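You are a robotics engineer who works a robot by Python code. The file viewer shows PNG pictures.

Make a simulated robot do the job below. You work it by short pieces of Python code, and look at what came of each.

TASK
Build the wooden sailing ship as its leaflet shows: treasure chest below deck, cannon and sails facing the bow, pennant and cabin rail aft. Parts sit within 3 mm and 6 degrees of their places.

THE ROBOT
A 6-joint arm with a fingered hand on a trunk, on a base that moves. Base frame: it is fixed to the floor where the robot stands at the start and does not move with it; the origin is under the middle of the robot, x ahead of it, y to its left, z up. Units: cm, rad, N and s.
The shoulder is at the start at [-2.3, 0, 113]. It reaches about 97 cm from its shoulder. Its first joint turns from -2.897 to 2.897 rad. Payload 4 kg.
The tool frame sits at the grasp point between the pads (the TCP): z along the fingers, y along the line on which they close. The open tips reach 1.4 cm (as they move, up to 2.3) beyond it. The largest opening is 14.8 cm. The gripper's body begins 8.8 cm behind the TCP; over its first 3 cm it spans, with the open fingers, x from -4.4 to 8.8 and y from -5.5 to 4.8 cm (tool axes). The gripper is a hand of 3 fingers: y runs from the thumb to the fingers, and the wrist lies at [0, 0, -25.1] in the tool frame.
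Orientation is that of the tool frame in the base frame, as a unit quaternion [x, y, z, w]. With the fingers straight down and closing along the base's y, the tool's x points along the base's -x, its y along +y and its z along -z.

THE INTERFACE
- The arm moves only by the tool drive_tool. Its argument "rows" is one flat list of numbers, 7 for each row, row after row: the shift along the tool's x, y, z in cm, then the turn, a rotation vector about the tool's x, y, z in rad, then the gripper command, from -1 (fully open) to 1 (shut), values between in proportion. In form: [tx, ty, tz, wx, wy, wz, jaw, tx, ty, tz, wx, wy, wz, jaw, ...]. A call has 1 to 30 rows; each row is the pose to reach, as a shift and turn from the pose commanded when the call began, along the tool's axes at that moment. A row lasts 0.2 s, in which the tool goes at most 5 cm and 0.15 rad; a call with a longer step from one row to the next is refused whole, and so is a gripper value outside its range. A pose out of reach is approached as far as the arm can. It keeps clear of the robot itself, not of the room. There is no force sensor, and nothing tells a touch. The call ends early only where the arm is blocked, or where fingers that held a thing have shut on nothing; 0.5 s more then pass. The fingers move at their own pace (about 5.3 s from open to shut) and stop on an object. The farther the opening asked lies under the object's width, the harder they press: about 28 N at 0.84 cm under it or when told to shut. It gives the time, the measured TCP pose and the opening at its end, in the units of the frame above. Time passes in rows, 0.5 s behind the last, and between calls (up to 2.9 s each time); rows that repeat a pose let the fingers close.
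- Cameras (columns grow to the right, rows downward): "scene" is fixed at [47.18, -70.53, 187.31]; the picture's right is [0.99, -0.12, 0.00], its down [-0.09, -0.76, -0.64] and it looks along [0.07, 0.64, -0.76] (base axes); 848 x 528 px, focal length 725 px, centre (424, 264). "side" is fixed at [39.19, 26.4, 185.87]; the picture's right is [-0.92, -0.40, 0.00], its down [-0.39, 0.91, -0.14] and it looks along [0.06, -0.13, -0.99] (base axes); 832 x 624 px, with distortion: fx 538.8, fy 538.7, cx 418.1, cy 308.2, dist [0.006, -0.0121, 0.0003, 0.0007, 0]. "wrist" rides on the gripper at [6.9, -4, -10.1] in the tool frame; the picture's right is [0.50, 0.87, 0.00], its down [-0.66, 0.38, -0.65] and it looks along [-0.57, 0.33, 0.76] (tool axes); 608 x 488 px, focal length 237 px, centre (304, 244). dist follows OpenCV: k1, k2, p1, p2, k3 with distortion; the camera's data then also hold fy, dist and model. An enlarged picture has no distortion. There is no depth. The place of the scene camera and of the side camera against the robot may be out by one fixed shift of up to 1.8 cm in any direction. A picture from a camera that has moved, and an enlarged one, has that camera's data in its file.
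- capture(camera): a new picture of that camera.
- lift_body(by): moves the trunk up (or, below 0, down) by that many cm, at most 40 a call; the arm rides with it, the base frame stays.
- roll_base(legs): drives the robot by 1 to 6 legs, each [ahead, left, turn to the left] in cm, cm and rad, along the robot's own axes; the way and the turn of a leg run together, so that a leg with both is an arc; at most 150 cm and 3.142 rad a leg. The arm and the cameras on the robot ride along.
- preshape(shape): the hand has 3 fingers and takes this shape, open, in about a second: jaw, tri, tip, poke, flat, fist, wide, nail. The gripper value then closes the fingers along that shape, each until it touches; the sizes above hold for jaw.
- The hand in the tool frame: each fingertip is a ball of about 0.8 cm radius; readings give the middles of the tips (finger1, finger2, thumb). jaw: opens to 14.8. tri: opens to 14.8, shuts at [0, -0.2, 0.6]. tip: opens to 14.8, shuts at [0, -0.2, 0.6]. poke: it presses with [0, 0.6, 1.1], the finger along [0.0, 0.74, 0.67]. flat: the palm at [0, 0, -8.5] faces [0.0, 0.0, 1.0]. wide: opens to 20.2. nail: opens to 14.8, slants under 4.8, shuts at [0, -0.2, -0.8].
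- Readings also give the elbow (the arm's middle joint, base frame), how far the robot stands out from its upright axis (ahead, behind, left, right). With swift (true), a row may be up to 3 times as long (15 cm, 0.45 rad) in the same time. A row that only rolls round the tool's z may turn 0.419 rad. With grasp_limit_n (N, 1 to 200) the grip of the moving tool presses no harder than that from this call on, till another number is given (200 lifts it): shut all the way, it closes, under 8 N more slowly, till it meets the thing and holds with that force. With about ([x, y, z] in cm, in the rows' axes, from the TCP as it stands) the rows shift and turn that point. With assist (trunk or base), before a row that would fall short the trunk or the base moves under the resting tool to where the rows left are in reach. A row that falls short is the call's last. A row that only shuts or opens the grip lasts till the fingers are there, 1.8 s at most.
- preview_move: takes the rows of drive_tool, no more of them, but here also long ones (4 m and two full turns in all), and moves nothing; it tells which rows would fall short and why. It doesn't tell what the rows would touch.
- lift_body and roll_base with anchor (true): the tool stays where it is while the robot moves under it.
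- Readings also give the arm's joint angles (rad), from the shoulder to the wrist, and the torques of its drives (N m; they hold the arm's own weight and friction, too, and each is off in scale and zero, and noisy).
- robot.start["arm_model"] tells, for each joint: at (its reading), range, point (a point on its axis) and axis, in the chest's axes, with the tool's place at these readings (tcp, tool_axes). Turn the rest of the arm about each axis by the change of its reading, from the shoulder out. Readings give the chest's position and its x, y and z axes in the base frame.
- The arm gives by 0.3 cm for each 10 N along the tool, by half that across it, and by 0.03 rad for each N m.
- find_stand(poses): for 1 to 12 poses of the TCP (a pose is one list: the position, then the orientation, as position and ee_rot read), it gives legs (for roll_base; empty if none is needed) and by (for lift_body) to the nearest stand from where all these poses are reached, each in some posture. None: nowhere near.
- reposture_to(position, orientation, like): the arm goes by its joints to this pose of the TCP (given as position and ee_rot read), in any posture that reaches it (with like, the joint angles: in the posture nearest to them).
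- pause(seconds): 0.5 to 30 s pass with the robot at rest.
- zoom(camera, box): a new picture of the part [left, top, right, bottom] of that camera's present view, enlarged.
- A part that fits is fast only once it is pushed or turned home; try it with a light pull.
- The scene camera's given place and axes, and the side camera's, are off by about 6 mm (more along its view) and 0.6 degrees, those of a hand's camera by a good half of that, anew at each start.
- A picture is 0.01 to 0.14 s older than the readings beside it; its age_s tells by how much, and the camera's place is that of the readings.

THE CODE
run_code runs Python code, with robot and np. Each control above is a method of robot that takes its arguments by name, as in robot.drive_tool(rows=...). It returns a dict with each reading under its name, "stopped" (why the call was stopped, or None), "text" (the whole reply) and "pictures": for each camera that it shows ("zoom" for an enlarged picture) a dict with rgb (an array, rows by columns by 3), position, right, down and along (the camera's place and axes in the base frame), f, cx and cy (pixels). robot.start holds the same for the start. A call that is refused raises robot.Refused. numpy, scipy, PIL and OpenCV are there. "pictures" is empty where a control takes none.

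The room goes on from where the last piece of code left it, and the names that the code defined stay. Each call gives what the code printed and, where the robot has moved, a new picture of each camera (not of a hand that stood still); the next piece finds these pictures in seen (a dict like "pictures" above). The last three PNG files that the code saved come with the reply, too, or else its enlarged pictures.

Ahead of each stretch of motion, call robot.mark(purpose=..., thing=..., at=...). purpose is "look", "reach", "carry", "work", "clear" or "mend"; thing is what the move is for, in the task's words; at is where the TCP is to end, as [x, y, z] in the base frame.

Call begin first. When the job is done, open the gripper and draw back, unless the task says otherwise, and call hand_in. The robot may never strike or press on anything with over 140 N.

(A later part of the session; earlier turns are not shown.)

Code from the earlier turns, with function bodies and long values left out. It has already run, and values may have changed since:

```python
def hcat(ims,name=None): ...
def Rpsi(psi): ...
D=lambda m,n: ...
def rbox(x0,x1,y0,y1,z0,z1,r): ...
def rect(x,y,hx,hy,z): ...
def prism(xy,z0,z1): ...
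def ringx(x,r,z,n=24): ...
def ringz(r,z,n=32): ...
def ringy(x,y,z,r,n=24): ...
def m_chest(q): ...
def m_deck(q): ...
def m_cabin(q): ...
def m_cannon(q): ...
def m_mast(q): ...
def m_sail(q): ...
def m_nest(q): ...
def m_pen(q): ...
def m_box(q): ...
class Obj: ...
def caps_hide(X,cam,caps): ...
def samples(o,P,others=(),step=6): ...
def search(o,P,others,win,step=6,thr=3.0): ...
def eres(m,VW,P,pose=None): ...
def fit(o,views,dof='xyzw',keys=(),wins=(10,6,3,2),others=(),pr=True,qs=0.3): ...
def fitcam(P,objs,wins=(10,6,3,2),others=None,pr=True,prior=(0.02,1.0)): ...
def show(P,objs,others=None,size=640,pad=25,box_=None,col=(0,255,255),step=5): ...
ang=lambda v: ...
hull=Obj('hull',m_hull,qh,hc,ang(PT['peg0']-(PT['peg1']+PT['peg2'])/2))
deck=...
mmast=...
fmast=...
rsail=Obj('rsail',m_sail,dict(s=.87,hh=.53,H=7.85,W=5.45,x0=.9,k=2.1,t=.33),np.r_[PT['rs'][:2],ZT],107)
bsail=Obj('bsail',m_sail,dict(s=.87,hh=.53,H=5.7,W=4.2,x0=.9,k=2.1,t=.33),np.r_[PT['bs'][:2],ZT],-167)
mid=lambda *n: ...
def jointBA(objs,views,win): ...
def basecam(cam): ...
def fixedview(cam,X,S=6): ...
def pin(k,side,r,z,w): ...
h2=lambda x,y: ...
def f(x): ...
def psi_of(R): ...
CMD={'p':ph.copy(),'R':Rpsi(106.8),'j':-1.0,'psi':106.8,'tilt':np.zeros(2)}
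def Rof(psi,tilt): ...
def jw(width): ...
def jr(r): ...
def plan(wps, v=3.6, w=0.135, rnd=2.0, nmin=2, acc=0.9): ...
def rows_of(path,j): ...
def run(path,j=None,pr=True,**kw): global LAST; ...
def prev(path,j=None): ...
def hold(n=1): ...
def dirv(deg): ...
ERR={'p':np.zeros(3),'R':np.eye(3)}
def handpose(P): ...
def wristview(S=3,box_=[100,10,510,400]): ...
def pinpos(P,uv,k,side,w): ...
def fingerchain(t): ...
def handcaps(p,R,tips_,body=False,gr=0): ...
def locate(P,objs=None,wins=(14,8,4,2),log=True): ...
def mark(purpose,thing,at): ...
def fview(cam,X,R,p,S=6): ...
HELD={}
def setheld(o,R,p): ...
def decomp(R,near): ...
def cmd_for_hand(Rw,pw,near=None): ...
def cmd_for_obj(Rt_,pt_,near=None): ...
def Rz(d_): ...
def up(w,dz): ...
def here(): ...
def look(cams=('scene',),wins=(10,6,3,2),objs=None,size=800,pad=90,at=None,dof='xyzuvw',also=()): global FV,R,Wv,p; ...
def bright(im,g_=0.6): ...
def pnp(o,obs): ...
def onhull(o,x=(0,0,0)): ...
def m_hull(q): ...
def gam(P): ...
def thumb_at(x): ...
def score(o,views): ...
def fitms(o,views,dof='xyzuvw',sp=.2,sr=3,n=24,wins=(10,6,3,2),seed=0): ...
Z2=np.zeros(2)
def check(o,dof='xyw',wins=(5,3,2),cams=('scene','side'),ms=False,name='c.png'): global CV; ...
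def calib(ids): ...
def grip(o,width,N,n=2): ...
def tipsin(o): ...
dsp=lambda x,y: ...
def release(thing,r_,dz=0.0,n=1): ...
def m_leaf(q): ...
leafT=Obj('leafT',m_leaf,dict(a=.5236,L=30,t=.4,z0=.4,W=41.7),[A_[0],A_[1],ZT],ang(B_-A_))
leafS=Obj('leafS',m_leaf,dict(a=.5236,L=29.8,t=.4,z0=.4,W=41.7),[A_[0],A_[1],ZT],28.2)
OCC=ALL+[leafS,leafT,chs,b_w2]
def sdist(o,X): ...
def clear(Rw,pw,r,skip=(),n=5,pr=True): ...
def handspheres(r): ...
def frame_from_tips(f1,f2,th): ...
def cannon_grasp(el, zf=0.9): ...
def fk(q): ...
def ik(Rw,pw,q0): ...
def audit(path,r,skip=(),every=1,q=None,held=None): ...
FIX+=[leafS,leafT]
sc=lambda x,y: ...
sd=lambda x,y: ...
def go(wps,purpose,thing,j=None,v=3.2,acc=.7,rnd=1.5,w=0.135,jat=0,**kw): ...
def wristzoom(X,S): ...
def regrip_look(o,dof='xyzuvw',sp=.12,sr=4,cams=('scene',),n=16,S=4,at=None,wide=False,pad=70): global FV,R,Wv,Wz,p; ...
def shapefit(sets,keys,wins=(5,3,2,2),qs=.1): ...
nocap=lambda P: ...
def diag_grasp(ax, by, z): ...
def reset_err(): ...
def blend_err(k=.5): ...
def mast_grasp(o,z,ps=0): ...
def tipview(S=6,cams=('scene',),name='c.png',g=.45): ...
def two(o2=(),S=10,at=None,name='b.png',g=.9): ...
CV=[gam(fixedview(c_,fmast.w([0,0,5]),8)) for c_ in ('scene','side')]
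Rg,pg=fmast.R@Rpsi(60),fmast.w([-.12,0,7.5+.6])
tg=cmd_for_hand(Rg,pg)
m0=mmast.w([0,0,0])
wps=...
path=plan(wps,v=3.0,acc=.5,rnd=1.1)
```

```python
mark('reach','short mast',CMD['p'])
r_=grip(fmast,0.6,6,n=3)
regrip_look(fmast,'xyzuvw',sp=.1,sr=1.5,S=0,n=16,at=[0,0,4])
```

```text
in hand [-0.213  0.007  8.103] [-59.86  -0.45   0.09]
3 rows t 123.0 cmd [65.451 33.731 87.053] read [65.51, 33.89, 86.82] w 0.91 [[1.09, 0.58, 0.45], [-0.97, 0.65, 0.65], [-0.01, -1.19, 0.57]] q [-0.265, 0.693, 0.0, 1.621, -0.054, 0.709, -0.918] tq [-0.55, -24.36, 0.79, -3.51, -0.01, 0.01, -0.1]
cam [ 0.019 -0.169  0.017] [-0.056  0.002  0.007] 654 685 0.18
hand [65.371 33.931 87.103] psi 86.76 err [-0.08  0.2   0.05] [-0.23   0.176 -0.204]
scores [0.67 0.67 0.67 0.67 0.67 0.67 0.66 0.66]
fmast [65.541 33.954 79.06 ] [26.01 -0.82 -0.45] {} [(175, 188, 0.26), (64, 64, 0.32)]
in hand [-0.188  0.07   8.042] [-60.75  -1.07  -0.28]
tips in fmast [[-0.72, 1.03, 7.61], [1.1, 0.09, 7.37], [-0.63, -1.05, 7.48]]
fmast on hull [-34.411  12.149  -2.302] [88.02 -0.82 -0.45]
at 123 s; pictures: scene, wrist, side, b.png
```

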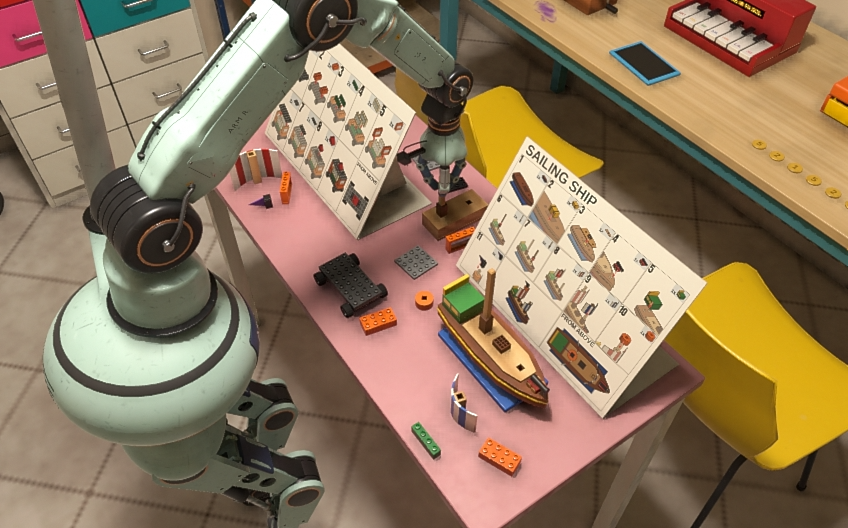

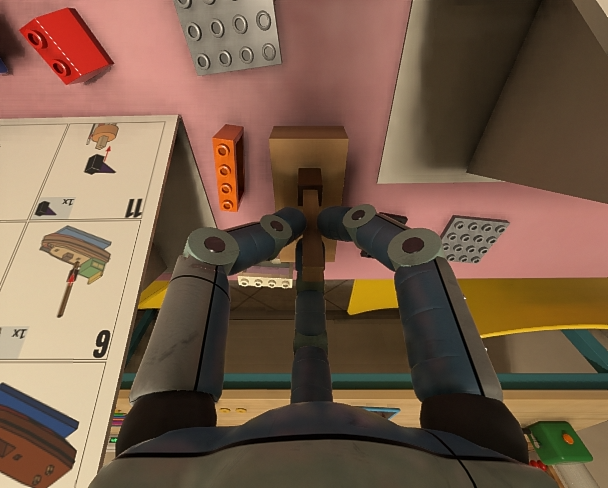

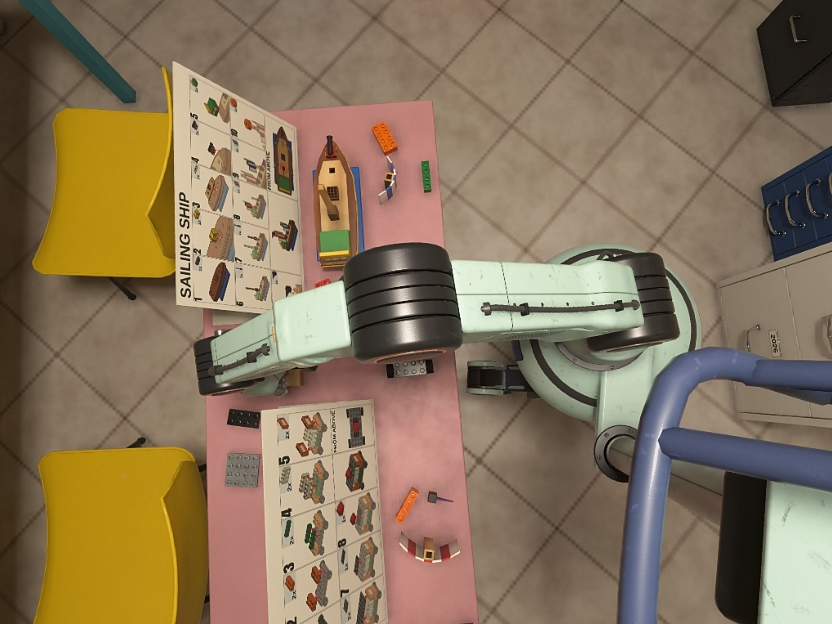

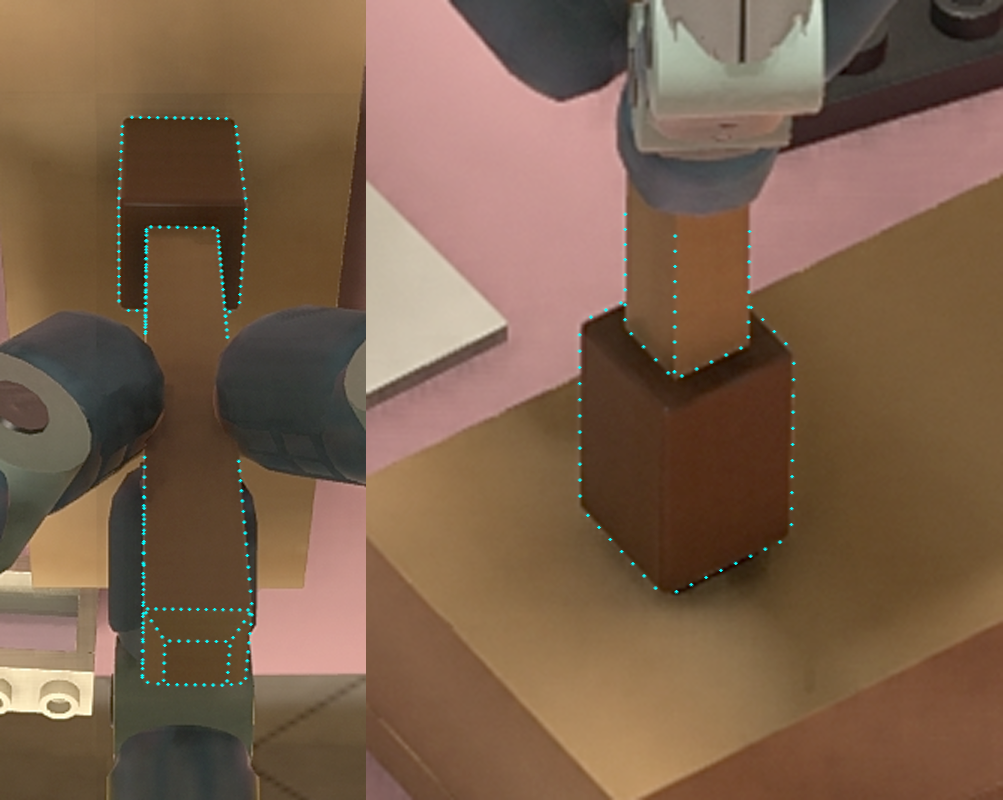

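```python
reset_err(); FIX[:]=[o for o in FIX if o.name not in ('leafS','leafT')]
tg=cmd_for_obj(hull.R@Rz(90),hull.w([5.19,0.02,.61])); print(tg)
wps=[up(here(),4.6),(np.array([62.5,23,95.5]),None,tg[2]*.3),(np.r_[hull.w([-7,-10,0])[:2],96.5],tg[1],tg[2]*.6),(np.r_[hull.w([0.5,-8.5,0])[:2],96.5],tg[1],tg[2]),(tg[0]+[0,0,5.6]+hull.R@[0,-.6,0],tg[1],tg[2]),up(tg,3.7)]
path=plan(wps,v=2.8,acc=.4,rnd=1.1); print(len(path)); audit(path,1.2,skip=(fmast,),held=fmast)
```

```text
(array([73.38 , -6.827, 89.997]), np.float64(88.74492649117751), array([-0.004,  0.019]))
29
0 [65.5 33.7 87.2 87. ] [-0.26  0.69  1.62 -0.05  0.71 -0.93] [(2.33, 'leafT', 'body'), (7.1, 'block', 'f10')] (-1.15, 'block')
1 [65.5 33.7 87.8 87. ] [-0.26  0.68  1.62 -0.05  0.72 -0.93] [(2.22, 'leafT', 'body'), (7.67, 'block', 'f10')] (-1.73, 'block')
2 [65.5 33.7 88.8 87. ] [-0.26  0.66  1.62 -0.05  0.74 -0.93] [(2.11, 'leafT', 'body'), (8.63, 'block', 'f10')] (-1.1, 'block')
3 [65.4 33.7 90.1 87. ] [-0.26  0.64  1.62 -0.05  0.76 -0.93] [(2.12, 'leafT', 'body'), (9.16, 'leafS', 'body')] (0.23, 'block')
4 [65.3 33.2 91.5 87. ] [-0.26  0.6   1.64 -0.05  0.78 -0.93] [(2.43, 'leafT', 'body'), (9.42, 'leafS', 'f2j')] (1.62, 'block')
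5 [64.9 31.6 92.4 87. ] [-0.24  0.56  1.68 -0.04  0.77 -0.96] [(3.65, 'leafT', 'f1j'), (8.8, 'leafS', 'f2j')] (2.53, 'block')
6 [64.2 29.3 93.2 87. ] [-0.2   0.51  1.74 -0.04  0.76 -0.99] [(5.3, 'leafT', 'f1j'), (8.37, 'leafS', 'f2j')] (3.36, 'block')
7 [63.6 26.9 94.1 87. ] [-0.17  0.46  1.81 -0.03  0.75 -1.04] [(7.51, 'leafT', 'f1j'), (8.64, 'leafS', 'f2j')] (4.24, 'b_w2')
8 [62.9 24.4 95.  87. ] [-0.13  0.42  1.86 -0.02  0.74 -1.08] [(9.61, 'leafS', 'f2j'), (9.95, 'leafT', 'f1j')] (5.7, 'b_w2')
9 [62.3 21.9 95.5 87. ] [-0.08  0.38  1.91 -0.01  0.73 -1.13] [(10.9, 'leafS', 'f2j'), (12.5, 'leafT', 'f1j')] (7.32, 'b_w2')
10 [61.9 19.2 95.7 87.2] [-0.03  0.35  1.96 -0.    0.71 -1.2 ] [(11.27, 'cabin', 'th0'), (12.29, 'leafS', 'f2j')] (7.57, 'nest')
11 [61.5 16.6 95.8 87.4] [ 0.03  0.32  2.    0.01  0.7  -1.26] [(9.83, 'cabin', 'th0'), (11.14, 'mmast', 'thj')] (6.32, 'hull')
12 [61.1 13.9 95.9 87.6] [ 0.08  0.3   2.03  0.02  0.69 -1.33] [(8.94, 'cabin', 'th0'), (9.03, 'mmast', 'thj')] (4.17, 'hull')
13 [60.7 11.3 96.  87.8] [ 0.15  0.28  2.06  0.03  0.68 -1.41] [(6.91, 'mmast', 'thj'), (8.31, 'cabin', 'th0')] (2.5, 'cabin')
14 [60.3  8.6 96.1 88. ] [ 0.21  0.27  2.09  0.04  0.67 -1.48] [(4.8, 'mmast', 'thj'), (8.24, 'cabin', 'f20')] (1.03, 'cabin')
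15 [59.9  6.  96.2 88.2] [ 0.27  0.26  2.1   0.05  0.67 -1.56] [(5.19, 'mmast', 'thj'), (8.51, 'cabin', 'f20')] (2.52, 'cabin')
16 [59.5  3.3 96.3 88.4] [ 0.34  0.25  2.12  0.06  0.66 -1.64] [(4.27, 'mmast', 'f2j'), (9.46, 'cabin', 'f20')] (3.85, 'hull')
17 [59.1  0.7 96.4 88.6] [ 0.41  0.25  2.12  0.08  0.66 -1.72] [(3.48, 'mmast', 'f21'), (10.84, 'cabin', 'f20')] (4.41, 'hull')
18 [59.8 -1.7 96.5 88.7] [ 0.46  0.27  2.09  0.08  0.68 -1.78] [(4.06, 'mmast', 'f21'), (11.95, 'cabin', 'f20')] (4.86, 'hull')
19 [61.4 -3.8 96.5 88.7] [ 0.5   0.31  2.02  0.08  0.71 -1.82] [(3.64, 'mmast', 'f21'), (12.53, 'cabin', 'f20')] (4.3, 'hull')
20 [63.2 -5.8 96.5 88.7] [ 0.54  0.36  1.94  0.08  0.75 -1.85] [(3.21, 'mmast', 'f21'), (13.12, 'deck', 'f20')] (4.01, 'hull')
21 [65.5 -6.7 96.3 88.7] [ 0.54  0.41  1.85  0.08  0.79 -1.85] [(4.06, 'mmast', 'f2j'), (12.35, 'cannon', 'f20')] (3.6, 'deck')
22 [68.  -6.8 96.1 88.7] [ 0.53  0.47  1.76  0.08  0.82 -1.84] [(4.42, 'mmast', 'f10'), (11.33, 'cannon', 'f20')] (2.99, 'deck')
23 [70.1 -6.9 95.9 88.7] [ 0.53  0.51  1.68  0.07  0.86 -1.83] [(3.62, 'mmast', 'f11'), (10.77, 'cannon', 'f20')] (2.78, 'deck')
24 [71.7 -7.  95.6 88.7] [ 0.52  0.55  1.61  0.07  0.88 -1.82] [(3.71, 'mmast', 'f1j'), (10.21, 'cannon', 'f20')] (2.53, 'deck')
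25 [72.7 -7.  95.1 88.7] [ 0.52  0.58  1.57  0.07  0.89 -1.81] [(4.18, 'mmast', 'f1j'), (9.66, 'cannon', 'f20')] (1.98, 'deck')
26 [73.1 -6.9 94.4 88.7] [ 0.51  0.6   1.56  0.07  0.89 -1.81] [(4.32, 'mmast', 'f1j'), (9.02, 'cannon', 'f20')] (1.27, 'deck')
27 [73.3 -6.9 93.9 88.7] [ 0.51  0.61  1.55  0.07  0.88 -1.81] [(4.35, 'mmast', 'f1j'), (8.55, 'cannon', 'f20')] (0.77, 'deck')
28 [73.4 -6.8 93.7 88.7] [ 0.51  0.62  1.55  0.07  0.88 -1.81] [(4.36, 'mmast', 'f1j'), (8.39, 'cannon', 'f20')] (0.59, 'deck')
at 123 s; pictures: none, as the robot has not moved
```

```python
wps=[up(here(),4.8),(np.array([60,21.5,96.]),None,tg[2]*.3),(np.r_[hull.w([-8.5,-10.6,0])[:2],97.],tg[1],tg[2]*.6),(np.r_[hull.w([0.5,-8.5,0])[:2],96.8],tg[1],tg[2]),(tg[0]+[0,0,5.6]+hull.R@[0,-.6,0],tg[1],tg[2]),up(tg,3.7)]
path=plan(wps,v=3.0,acc=.4,rnd=1.2); print(len(path))
def minclear(path,r,held=None,skip=(),i0=0,i1=None):
    a=[];b=[]
    for i,w_ in list(enumerate(path))[i0:i1]:
        Rw=Rof(w_[3],w_[4:]); a.append(clear(Rw,w_[:3]+ERR['p'],r,tuple(skip)+((held,) if held else ()),pr=False)[0]+(i,))
        if held is not None:
            X=(held.V[::max(1,len(held.V)//150)]@HELD['R'].T+HELD['p'])@Rw.T+w_[:3]+ERR['p']; b.append(min((round(float(sdist(o,X).min()),2),o.name,i) for o in OCC if o is not held))
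    print(sorted(a)[:3],sorted(b)[:3]); return min(a)[0],(min(b)[0] if b else 9)
a_,b_=minclear(path,1.2,fmast,i0=5,i1=-4); assert a_>2 and b_>1.8
go(wps,'carry','short mast',v=3.0,acc=.4,rnd=1.2)
regrip_look(fmast,'xyzuvw',sp=.15,sr=1.5,S=6,n=20,at=[0,0,0],wide=True); onhull(fmast,[0,0,-3.1])
two([fmast,deck],at=fmast.p)
```

```text
28
[(3.36, 'leafT', 'f1j', 5), (3.55, 'mmast', 'f21', 19), (3.66, 'mmast', 'f1j', 23)] [(2.57, 'deck', 23), (2.64, 'block', 5), (2.88, 'deck', 22)]
28 rows t 128.9 cmd [73.38  -6.827 93.697] read [73.47, -6.81, 93.42] w 0.99 [[1.09, 0.58, 0.45], [-1.05, 0.6, 0.46], [0.01, -1.23, 0.48]] q [0.511, 0.616, 0.0, 1.56, 0.072, 0.871, -1.812] tq [1.27, -24.15, 0.53, -3.93, 0.0, -0.08, -0.1]
cam [-0.059  0.011  0.015] [-0.058 -0.049 -0.018] 1202 1236 0.25
hand [73.318 -6.795 93.693] psi 88.76 err [-0.061  0.032 -0.004] [-0.059  0.011  0.015]
scores [0.77 0.77 0.77 0.77 0.77 0.77 0.77 0.77]
fmast [73.279 -6.721 85.663] [28.76  0.54  0.46] {} [(204, 205, 0.23), (127, 131, 0.3), (163, 175, 0.19)]
in hand [-0.11   0.121  8.028] [-60.    -0.56   0.21]
tips in fmast [[-0.74, 1.03, 7.58], [1.13, -0.03, 7.56], [-0.71, -1.08, 7.56]]
fmast on hull [ 5.137 -0.109  4.301] [90.76  0.54  0.46]
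fmast on hull [ 5.112 -0.138  1.202] [90.76  0.54  0.46]
at 129 s; pictures: scene, wrist, side, b.png
```

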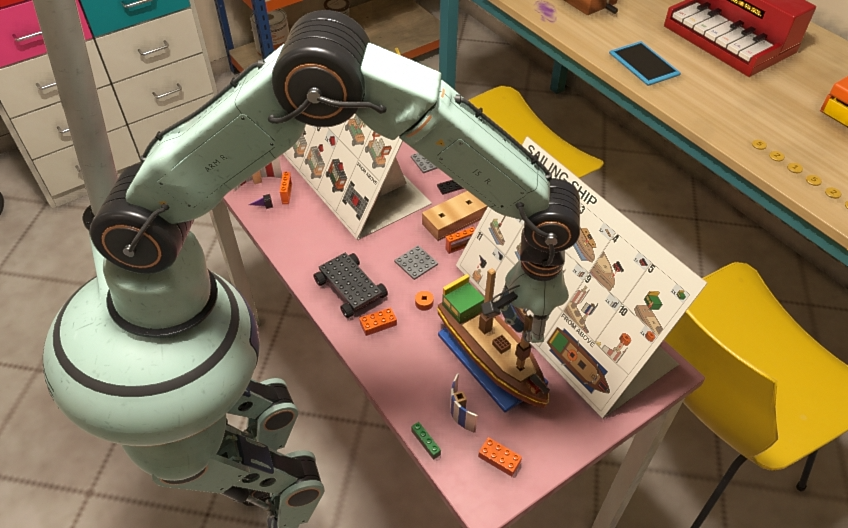

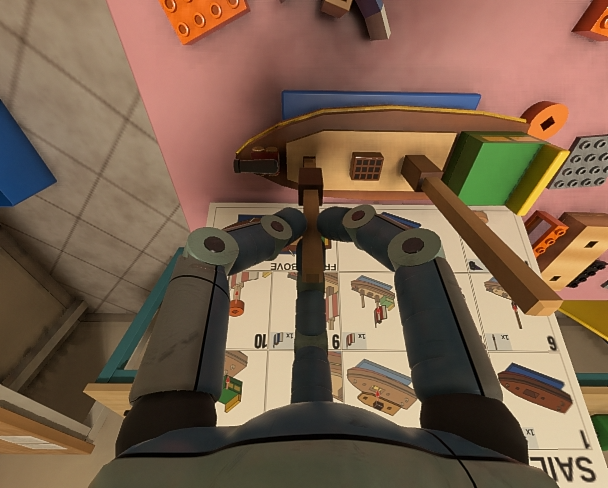

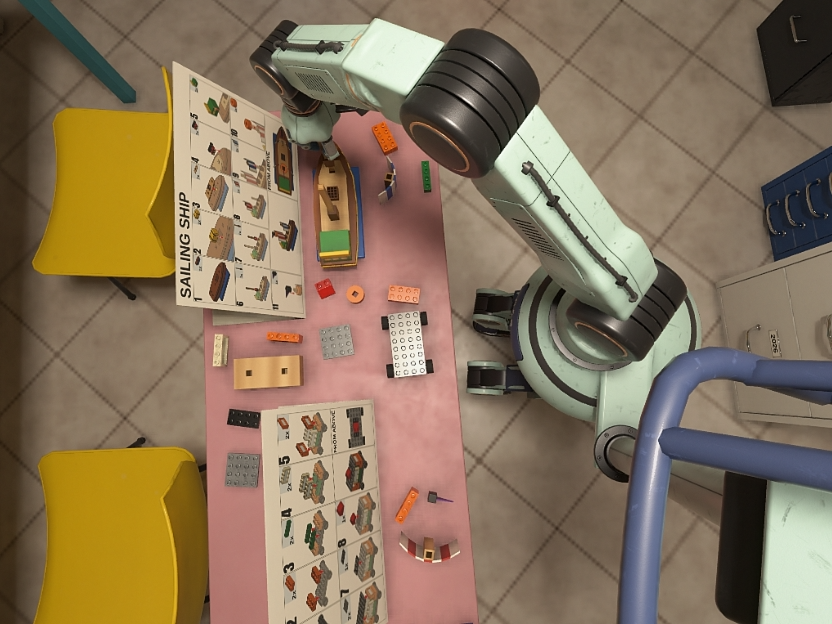

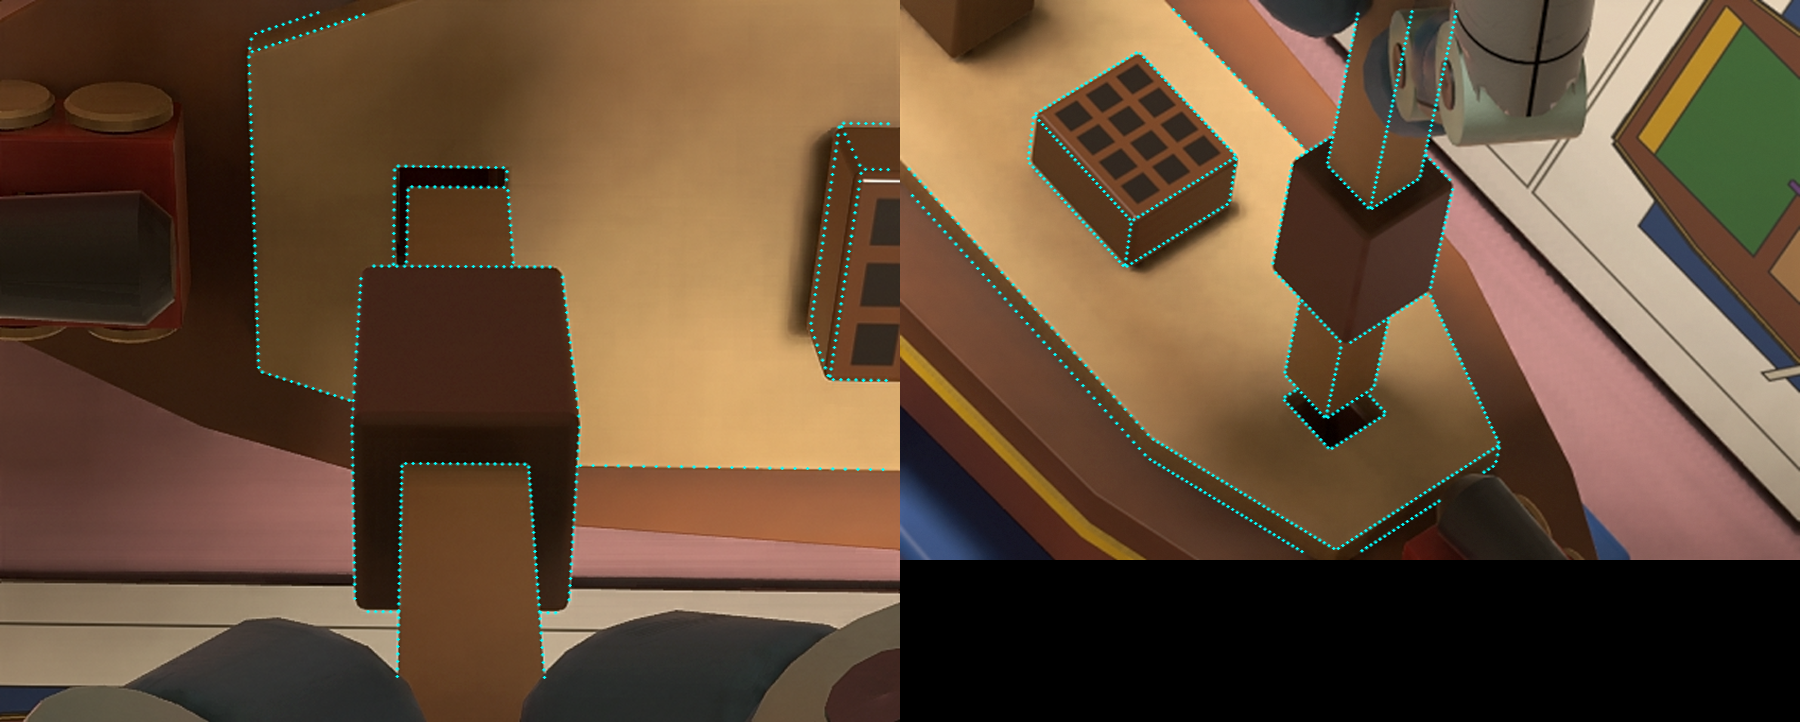

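```python
blend_err(.3)
tg=cmd_for_obj(hull.R@Rz(90),hull.w([5.19,0.02,.61])); print(tg)
go([up(tg,3.3),up(tg,0.0)],'carry','short mast',v=.45,acc=.13,rnd=.05,w=.03)
regrip_look(fmast,'xyzuvw',sp=.08,sr=.8,S=6,n=10,at=[0,0,1],wide=True)
two([fmast,deck],at=fmast.p)
```

```text
(array([73.399, -6.813, 89.998]), np.float64(87.98393306037231), array([-0.007,  0.007]))
12 rows t 131.5 cmd [73.399 -6.813 89.998] read [73.63, -6.72, 89.79] w 0.99 [[1.09, 0.58, 0.45], [-1.05, 0.6, 0.46], [0.01, -1.23, 0.48]] q [0.504, 0.672, 0.0, 1.58, 0.079, 0.785, -1.805] tq [1.3, -24.46, 0.89, -3.35, -0.05, 0.0, -0.08]
cam [0.081 0.145 0.271] [0.112 0.056 0.016] 1053 1090 0.29
hand [73.425 -6.656 90.005] psi 88.27 err [0.026 0.156 0.007] [0.04  0.152 0.282]
scores [0.73 0.73 0.73 0.73 0.73 0.73 0.73 0.72]
fmast [73.45  -6.651 81.951] [28.19  0.61 -0.21] {} [(175, 176, 0.32), (84, 89, 0.25), (148, 163, 0.25)]
in hand [-0.099  0.061  8.053] [-60.08  -0.04  -0.13]
tips in fmast [[-0.77, 1.02, 7.61], [1.1, -0.03, 7.59], [-0.73, -1.08, 7.57]]
fmast on hull [5.155 0.075 0.589] [90.2   0.61 -0.21]
at 132 s; pictures: scene, wrist, side, b.png
```

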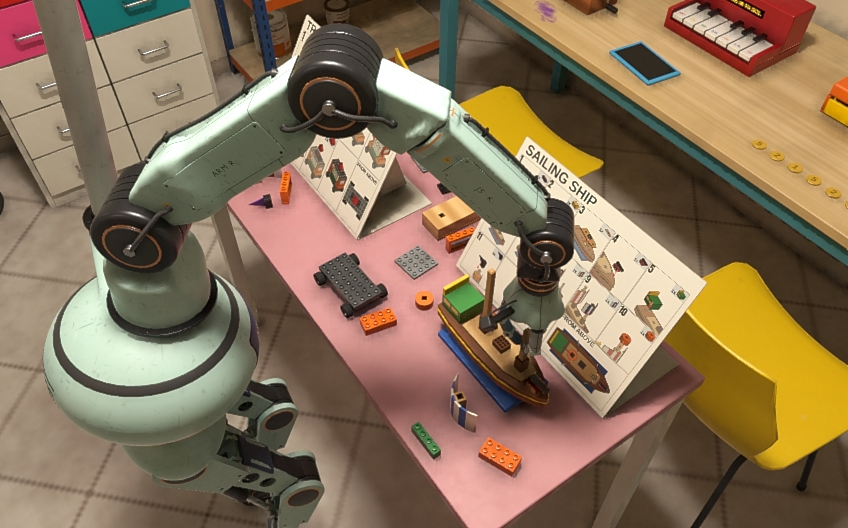

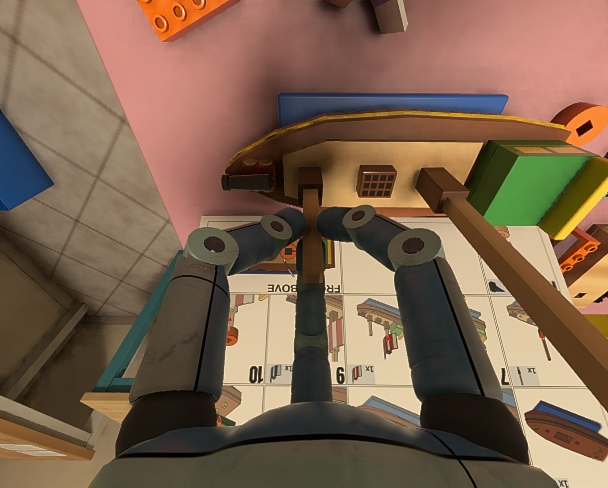

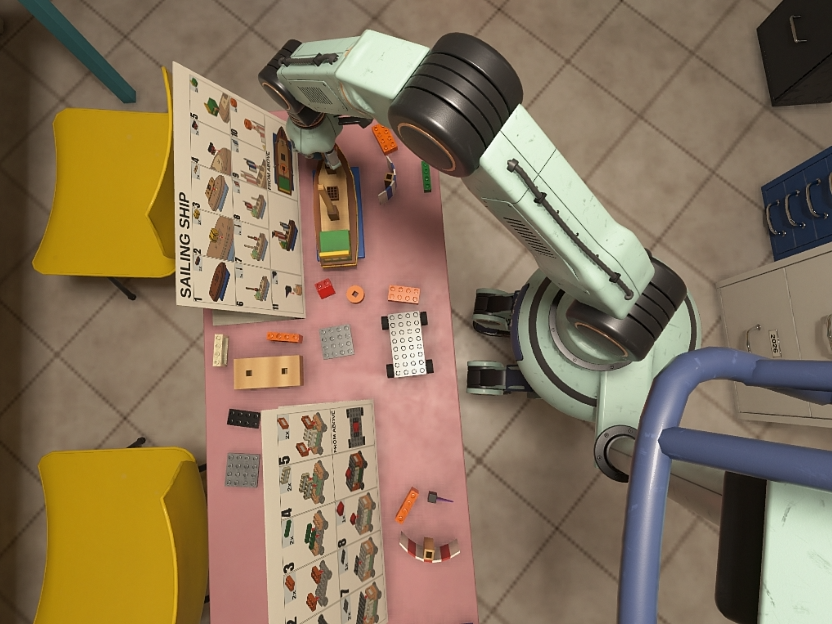

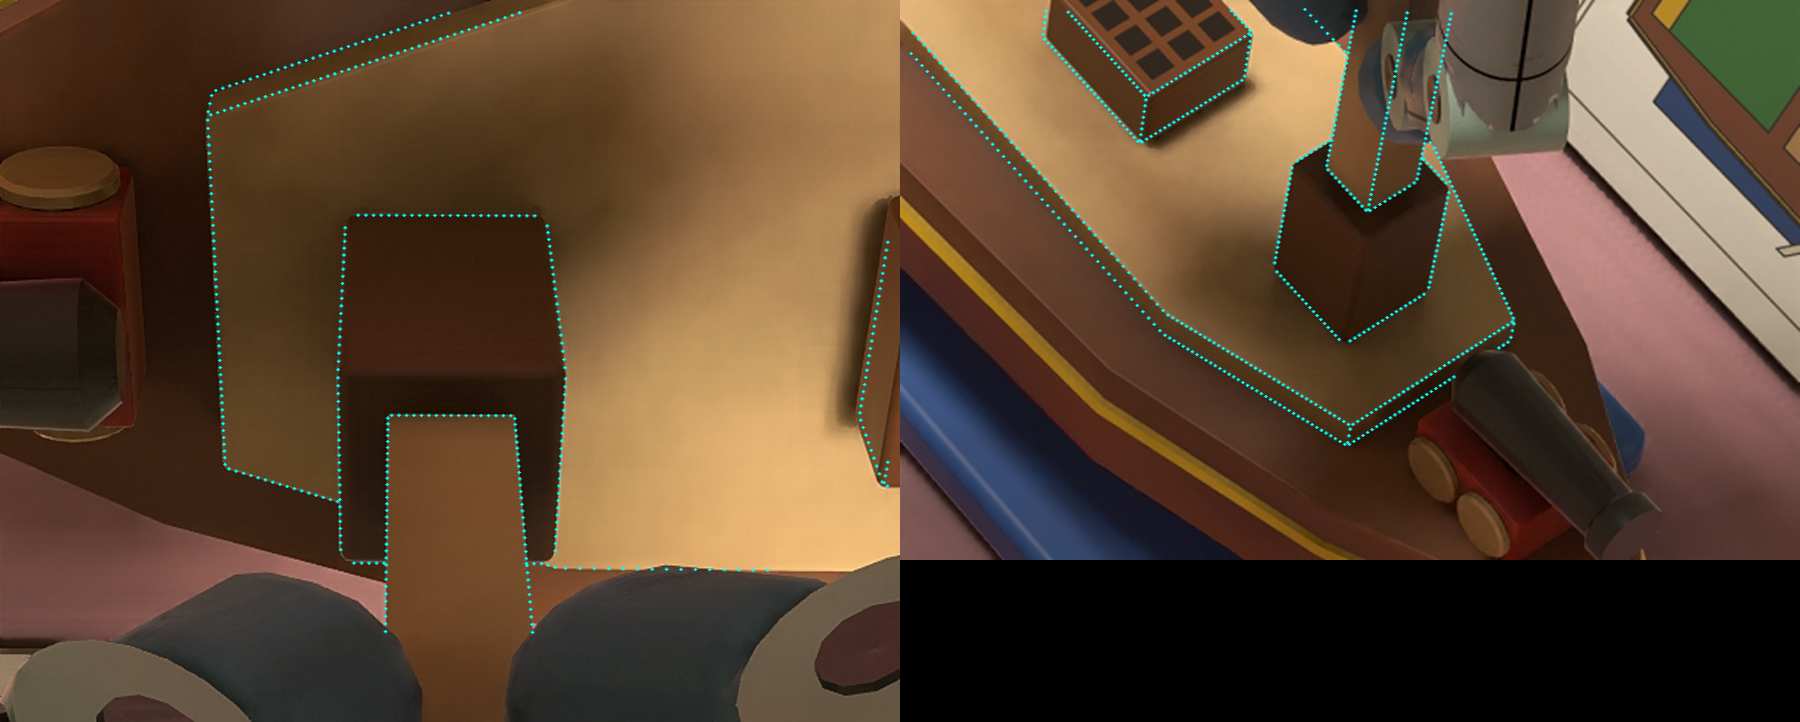

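```python
release('short mast',2.8)
regrip_look(fmast,'xyzuvw',sp=.05,sr=.6,S=6,n=6,at=[0,0,1],wide=True); FIX.append(fmast)
print(rsail.q,bsail.q)
CV=[gam(fixedview('side',rsail.w([0,0,4]),8)),gam(fixedview('scene',bsail.w([0,0,3]),8)),gam(fixedview('side',bsail.w([0,0,3]),8))]
hcat([bright(show(P,[o],OCC,700,60),.9) for P,o in zip(CV,[rsail,bsail,bsail])],'c.png')
```

```text
1 rows t 132.7 cmd [73.399 -6.813 89.998] read [73.62, -6.71, 89.78] w 4.08 [[2.43, 1.4, 0.55], [-2.35, 1.42, 0.62], [0.0, -2.79, 0.6]] q [0.504, 0.672, 0.0, 1.58, 0.079, 0.785, -1.805] tq [1.23, -24.38, 0.64, -3.81, -0.02, 0.0, -0.1]
cam [0.008 0.028 0.003] [-0.012 -0.001 -0.008] 934 970 0.35
hand [73.408 -6.655 89.994] psi 88.27 err [ 0.009  0.157 -0.004] [0.048 0.18  0.285]
scores [0.72 0.72 0.72 0.72 0.72 0.72]
fmast [73.436 -6.665 81.96 ] [27.79 -0.08  0.02] {} [(195, 196, 0.28), (88, 99, 0.12), (169, 185, 0.22)]
tips in fmast [[-1.44, 2.44, 7.5], [2.73, 0.1, 7.38], [-1.39, -2.4, 7.46]]
fmast on hull [5.162 0.056 0.598] [89.8  -0.08  0.02]
{'s': np.float64(0.8879212839645707), 'hh': np.float64(0.5363776748131646), 'H': np.float64(7.9890620916120385), 'W': np.float64(5.498729044074974), 'x0': np.float64(0.951837325823004), 'k': np.float64(2.388986193830797), 't': np.float64(0.3623000588519652)} {'s': np.float64(0.8907412570860626), 'hh': np.float64(0.534828480285392), 'H': np.float64(5.78308148970671), 'W': np.float64(4.253276991497331), 'x0': np.float64(0.938438000935201), 'k': np.float64(2.399238447996765), 't': np.float64(0.3617334218174152)}
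at 133 s; pictures: scene, wrist, side, b.png, c.png
```

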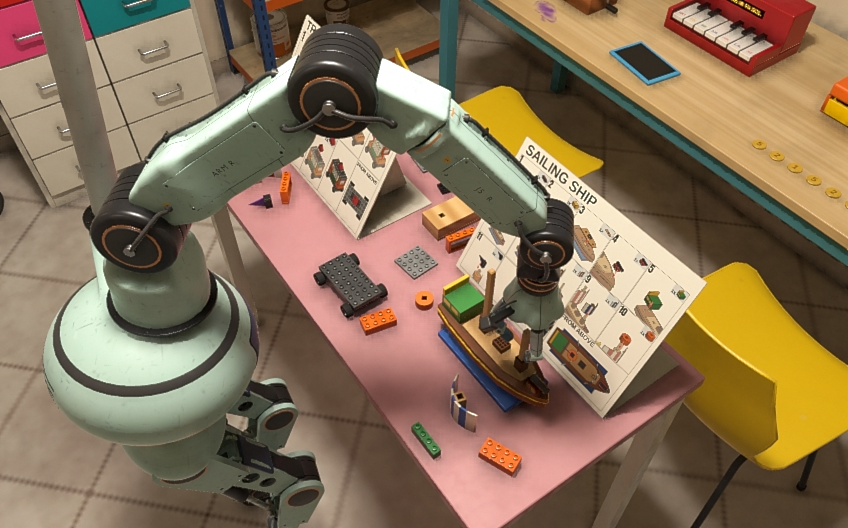

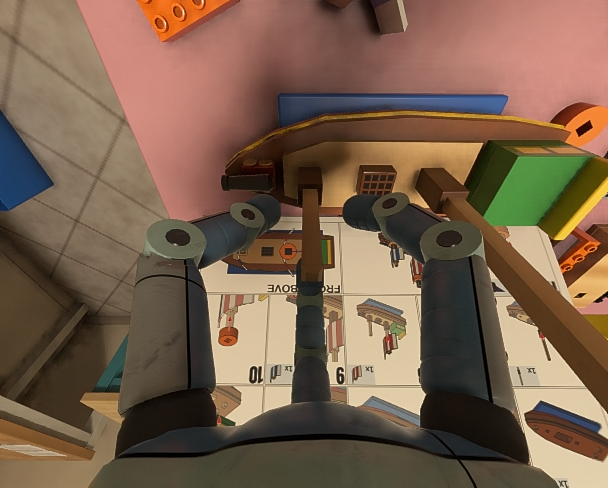

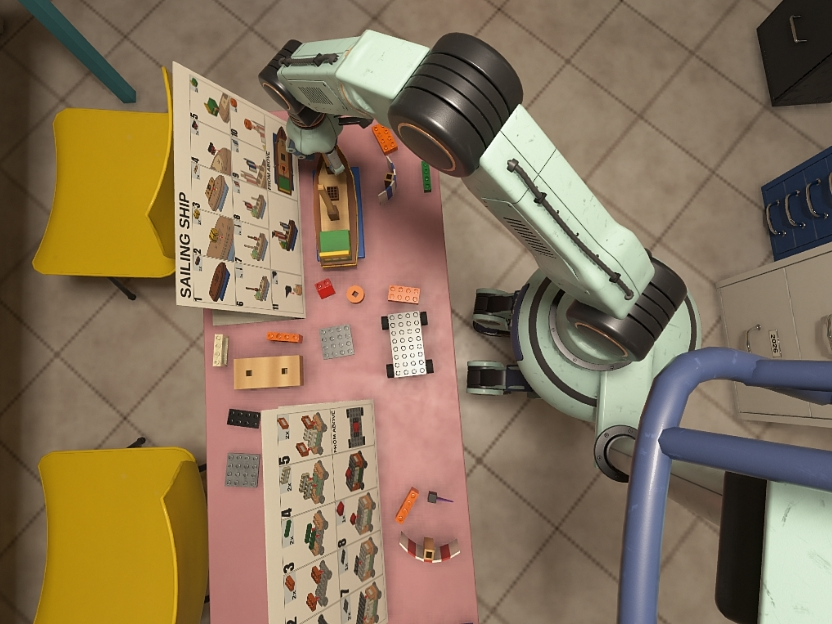

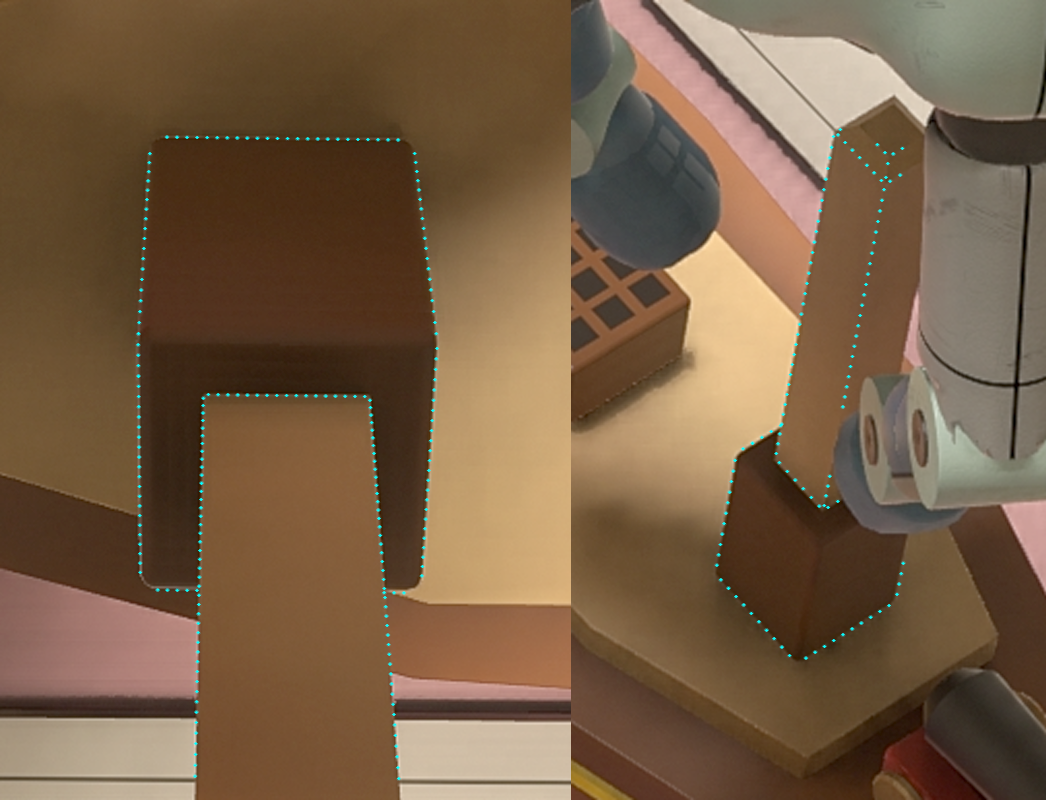

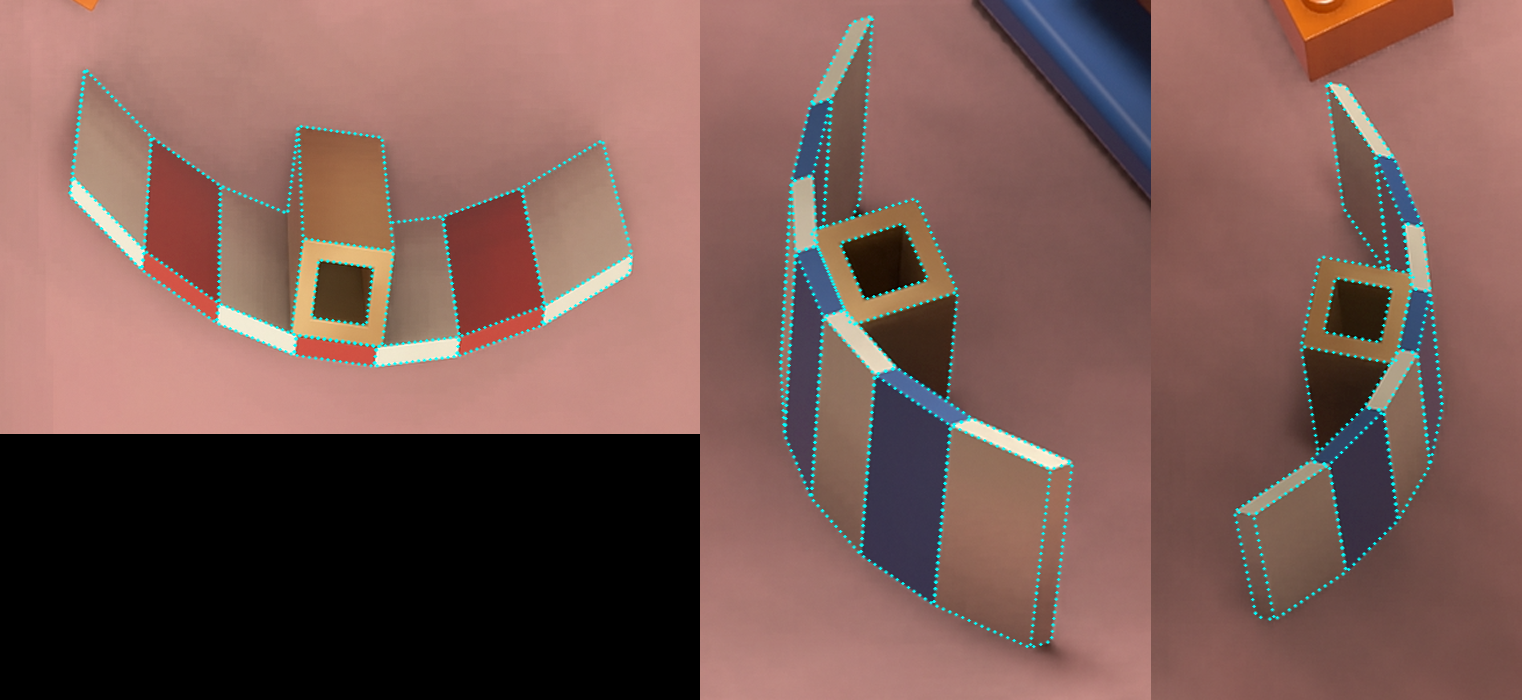

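```python
from scipy.optimize import brentq
def sail_grasp(o,z,ps=120):
    def f(r):
        c=-o.q['s']-.8+r; return sdist(o,o.w(np.array([[c+r/2,.866*r,z]])))[0]-.8
    r=brentq(f,1.8,3); c=-o.q['s']-.8+r; print('r',r,'c',c,'width',2*(r-.8))
    return o.R@Rpsi(ps),o.w([c,0,z+.6]),r
reset_err()
Rg,pg,rs_=sail_grasp(rsail,6.3); tg=cmd_for_hand(Rg,pg,200); print(tg)
for dz in (0,3,6): clear(Rg,pg+[0,0,dz],3.3)
print(leafT.w(leafT.V).round(1))
wps=[up(here(),5.8),(np.array([62.,-10,97.5]),95,Z2),(np.array([52.,12,95]),135,Z2),(np.array([38.,34,91.5]),185,Z2),(tg[0]+[1,-3,6],tg[1]-3,Z2),up(tg,4),tg]
path=plan(wps,v=4.2,acc=.7,rnd=1.6,w=.14); print(len(path)); audit(path,2.8)
```

```text
r 2.3604347237849455 c 0.6725134398203747 width 3.120869447569891
(array([26.183, 53.485, 82.075]), np.float64(225.9823025299689), array([0., 0.]))
[(0.7, 'rsail', 'th0'), (3.82, 'pen', 'f1j'), (5.17, 'b_w', 'f10'), (5.48, 'table', 'f10'), (6.82, 'leafT', 'th0')]
[(1.19, 'rsail', 'th0'), (5.34, 'pen', 'f10'), (6.92, 'b_w', 'f10'), (8.32, 'leafT', 'th0'), (8.48, 'table', 'f10')]
[(3.75, 'rsail', 'f20'), (8.19, 'pen', 'f10'), (9.27, 'b_w', 'f10'), (9.82, 'leafT', 'th0'), (11.48, 'table', 'f10')]
[[ 47.4  32.   75.7]
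 [ 47.7  32.1  75.6]
 [ 60.7  39.  101.7]
 [ 60.9  39.2 101.6]
 [ 27.7  69.1  75.7]
 [ 27.9  69.2  75.6]
 [ 40.9  76.1 101.7]
 [ 41.2  76.2 101.6]
 [ 47.4  32.   75.2]
 [ 47.4  32.   75.5]
 [ 27.7  69.1  75.2]
 [ 27.7  69.1  75.5]
 [ 64.2  40.9  75.2]
 [ 64.2  40.9  75.5]
 [ 44.5  78.   75.2]
 [ 44.5  78.   75.5]]
29
0 [73.4 -6.8 90.3 88. ] [ 0.5   0.67  1.58  0.07  0.79 -1.8 ] [(1.07, 'fmast', 'f10'), (3.44, 'mmast', 'f1j')] 
1 [73.4 -6.8 91.4 88. ] [ 0.51  0.65  1.57  0.07  0.81 -1.79] [(1.07, 'fmast', 'f10'), (3.44, 'mmast', 'f1j')] 
2 [73.4 -6.8 93.1 88. ] [ 0.51  0.62  1.57  0.07  0.85 -1.79] [(1.07, 'fmast', 'f10'), (3.44, 'mmast', 'f1j')] 
3 [72.9 -6.9 95.1 88.3] [ 0.51  0.58  1.58  0.07  0.88 -1.8 ] [(1.8, 'fmast', 'f20'), (3.33, 'mmast', 'f1j')] 
4 [70.6 -7.6 96.2 89.7] [ 0.54  0.52  1.66  0.08  0.86 -1.86] [(2.0, 'fmast', 'f20'), (3.8, 'mmast', 'f1j')] 
5 [67.  -8.6 96.8 91.9] [ 0.58  0.44  1.79  0.09  0.81 -1.95] [(3.96, 'fmast', 'f20'), (6.22, 'mmast', 'f2j')] 
6 [63.1 -9.4 97.3 94.6] [ 0.62  0.36  1.92  0.11  0.76 -2.05] [(4.91, 'mmast', 'f2j'), (7.07, 'fmast', 'f2j')] 
7 [ 60.7  -7.2  97.2 100.2] [ 0.59  0.3   2.02  0.11  0.72 -2.12] [(5.1, 'mmast', 'f21'), (7.78, 'fmast', 'f2j')] 
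8 [ 59.   -3.4  96.7 107. ] [ 0.51  0.25  2.11  0.1   0.67 -2.16] [(4.75, 'mmast', 'f21'), (9.33, 'fmast', 'f20')] 
9 [ 57.3   0.4  96.3 113.9] [ 0.42  0.21  2.19  0.09  0.62 -2.18] [(5.11, 'mmast', 'f21'), (9.81, 'fmast', 'th0')] 
10 [ 55.5   4.2  95.9 120.8] [ 0.32  0.18  2.26  0.07  0.59 -2.19] [(8.59, 'mmast', 'thj'), (9.57, 'cabin', 'f20')] 
11 [ 53.8   8.   95.5 127.7] [ 0.21  0.16  2.31  0.05  0.55 -2.19] [(7.54, 'mmast', 'thj'), (10.17, 'cabin', 'th0')] 
12 [ 52.   11.7  95.  134.7] [ 0.09  0.14  2.35  0.02  0.52 -2.17] [(10.11, 'mmast', 'thj'), (10.56, 'cabin', 'th0')] 
13 [ 49.9  15.3  94.5 142.4] [-0.03  0.13  2.39 -0.01  0.49 -2.15] [(11.73, 'hull', 'f10'), (12.42, 'cabin', 'th0')] 
14 [ 47.7  18.8  93.9 150.4] [-0.16  0.14  2.41 -0.05  0.46 -2.13] [(11.93, 'hull', 'th0'), (13.83, 'chs', 'f10')] 
15 [ 45.5  22.3  93.4 158.3] [-0.29  0.15  2.42 -0.09  0.44 -2.1 ] [(12.84, 'leafT', 'f2j'), (13.27, 'chs', 'f10')] 
16 [ 43.2  25.8  92.8 166.3] [-0.42  0.18  2.42 -0.13  0.43 -2.08] [(12.44, 'leafT', 'th0'), (12.72, 'chs', 'f10')] 
17 [ 41.   29.3  92.3 174.2] [-0.55  0.22  2.39 -0.16  0.43 -2.06] [(11.15, 'leafT', 'th0'), (12.02, 'pen', 'f21')] 
18 [ 38.8  32.7  91.7 182.2] [-0.66  0.26  2.36 -0.19  0.43 -2.05] [(9.86, 'pen', 'f20'), (10.95, 'leafT', 'th0')] 
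19 [ 36.6  36.2  91.  190.1] [-0.77  0.32  2.3  -0.21  0.44 -2.07] [(8.84, 'pen', 'th0'), (10.76, 'leafT', 'thj')] 
20 [ 34.3  39.6  90.3 198. ] [-0.86  0.37  2.24 -0.22  0.45 -2.1 ] [(8.01, 'pen', 'th0'), (10.36, 'b_w', 'f20')] 
21 [ 32.   43.1  89.6 205.9] [-0.95  0.44  2.16 -0.23  0.48 -2.15] [(7.8, 'pen', 'th0'), (8.46, 'rsail', 'th0')] 
22 [ 29.8  46.5  88.9 213.9] [-1.02  0.5   2.07 -0.23  0.51 -2.22] [(5.83, 'rsail', 'f20'), (7.61, 'pen', 'th0')] 
23 [ 27.8  49.7  88.1 220.9] [-1.08  0.57  1.98 -0.22  0.54 -2.3 ] [(3.75, 'rsail', 'f20'), (7.34, 'pen', 'th0')] 
24 [ 26.7  52.1  86.8 224.6] [-1.11  0.64  1.9  -0.22  0.56 -2.33] [(2.25, 'rsail', 'f20'), (7.0, 'pen', 'f10')] 
25 [ 26.3  53.3  85.1 225.8] [-1.12  0.69  1.86 -0.22  0.54 -2.34] [(0.77, 'rsail', 'th0'), (5.43, 'pen', 'f10')] 
26 [ 26.2  53.5  83.5 226. ] [-1.11  0.73  1.85 -0.23  0.52 -2.34] [(0.26, 'rsail', 'th0'), (4.74, 'pen', 'f10')] 
27 [ 26.2  53.5  82.4 226. ] [-1.11  0.75  1.84 -0.24  0.5  -2.33] [(0.28, 'rsail', 'th0'), (4.17, 'pen', 'f1j')] 
28 [ 26.2  53.5  82.1 226. ] [-1.11  0.76  1.84 -0.24  0.5  -2.33] [(0.28, 'rsail', 'th0'), (4.13, 'pen', 'f1j')]
at 133 s; pictures: none, as the robot has not moved
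```

```python
wps[0]=up(here(),6.2)
go(wps,'reach','red sail',jr(3.4),v=4.2,acc=.7,rnd=1.6,w=.14,jat=7)
FIX[:]=FIX+[leafT]
regrip_look(rsail,'xyw',sp=.05,sr=.6,S=0,n=6,cams=('scene','side'))
check(fmast,'xyzuvw',name=None)
```

```text
29 rows t 139.0 cmd [26.183 53.485 82.075] read [26.25, 53.6, 81.97] w 5.24 [[2.87, 1.74, 0.62], [-2.84, 1.69, 0.57], [-0.02, -3.35, 0.67]] q [-1.115, 0.763, 0.0, 1.845, -0.253, 0.49, -2.311] tq [-2.0, -22.62, 0.79, -2.68, -0.13, -0.07, 0.0]
cam [ 0.011 -0.371 -0.164] [-0.153 -0.101  0.054] 1183 1225 0.2
hand [26.101 53.499 82.096] psi -134.18 err [-0.082  0.015  0.021] [ 0.011 -0.371 -0.164]
scores [0.79 0.79 0.79 0.79 0.79 0.79]
rsail [26.369 52.928 75.195] [106.   0.   0.] {} [(742, 760, 0.16), (476, 482, 0.3), (120, 143, 0.21)]
tips in rsail [[-2.73, 0.18, 6.29], [2.25, 2.97, 6.31], [2.31, -2.8, 6.25]]
rsail on hull [-69.551 -13.535  -6.167] [168.01   0.     0.  ]
fmast [73.417 -6.69  81.974] [28.21 -0.   -0.02] {} [(162, 169, 0.12), (132, 134, 0.09)]
fmast on hull [5.175 0.027 0.612] [90.21 -0.   -0.02]
at 139 s; pictures: scene, wrist, side
```

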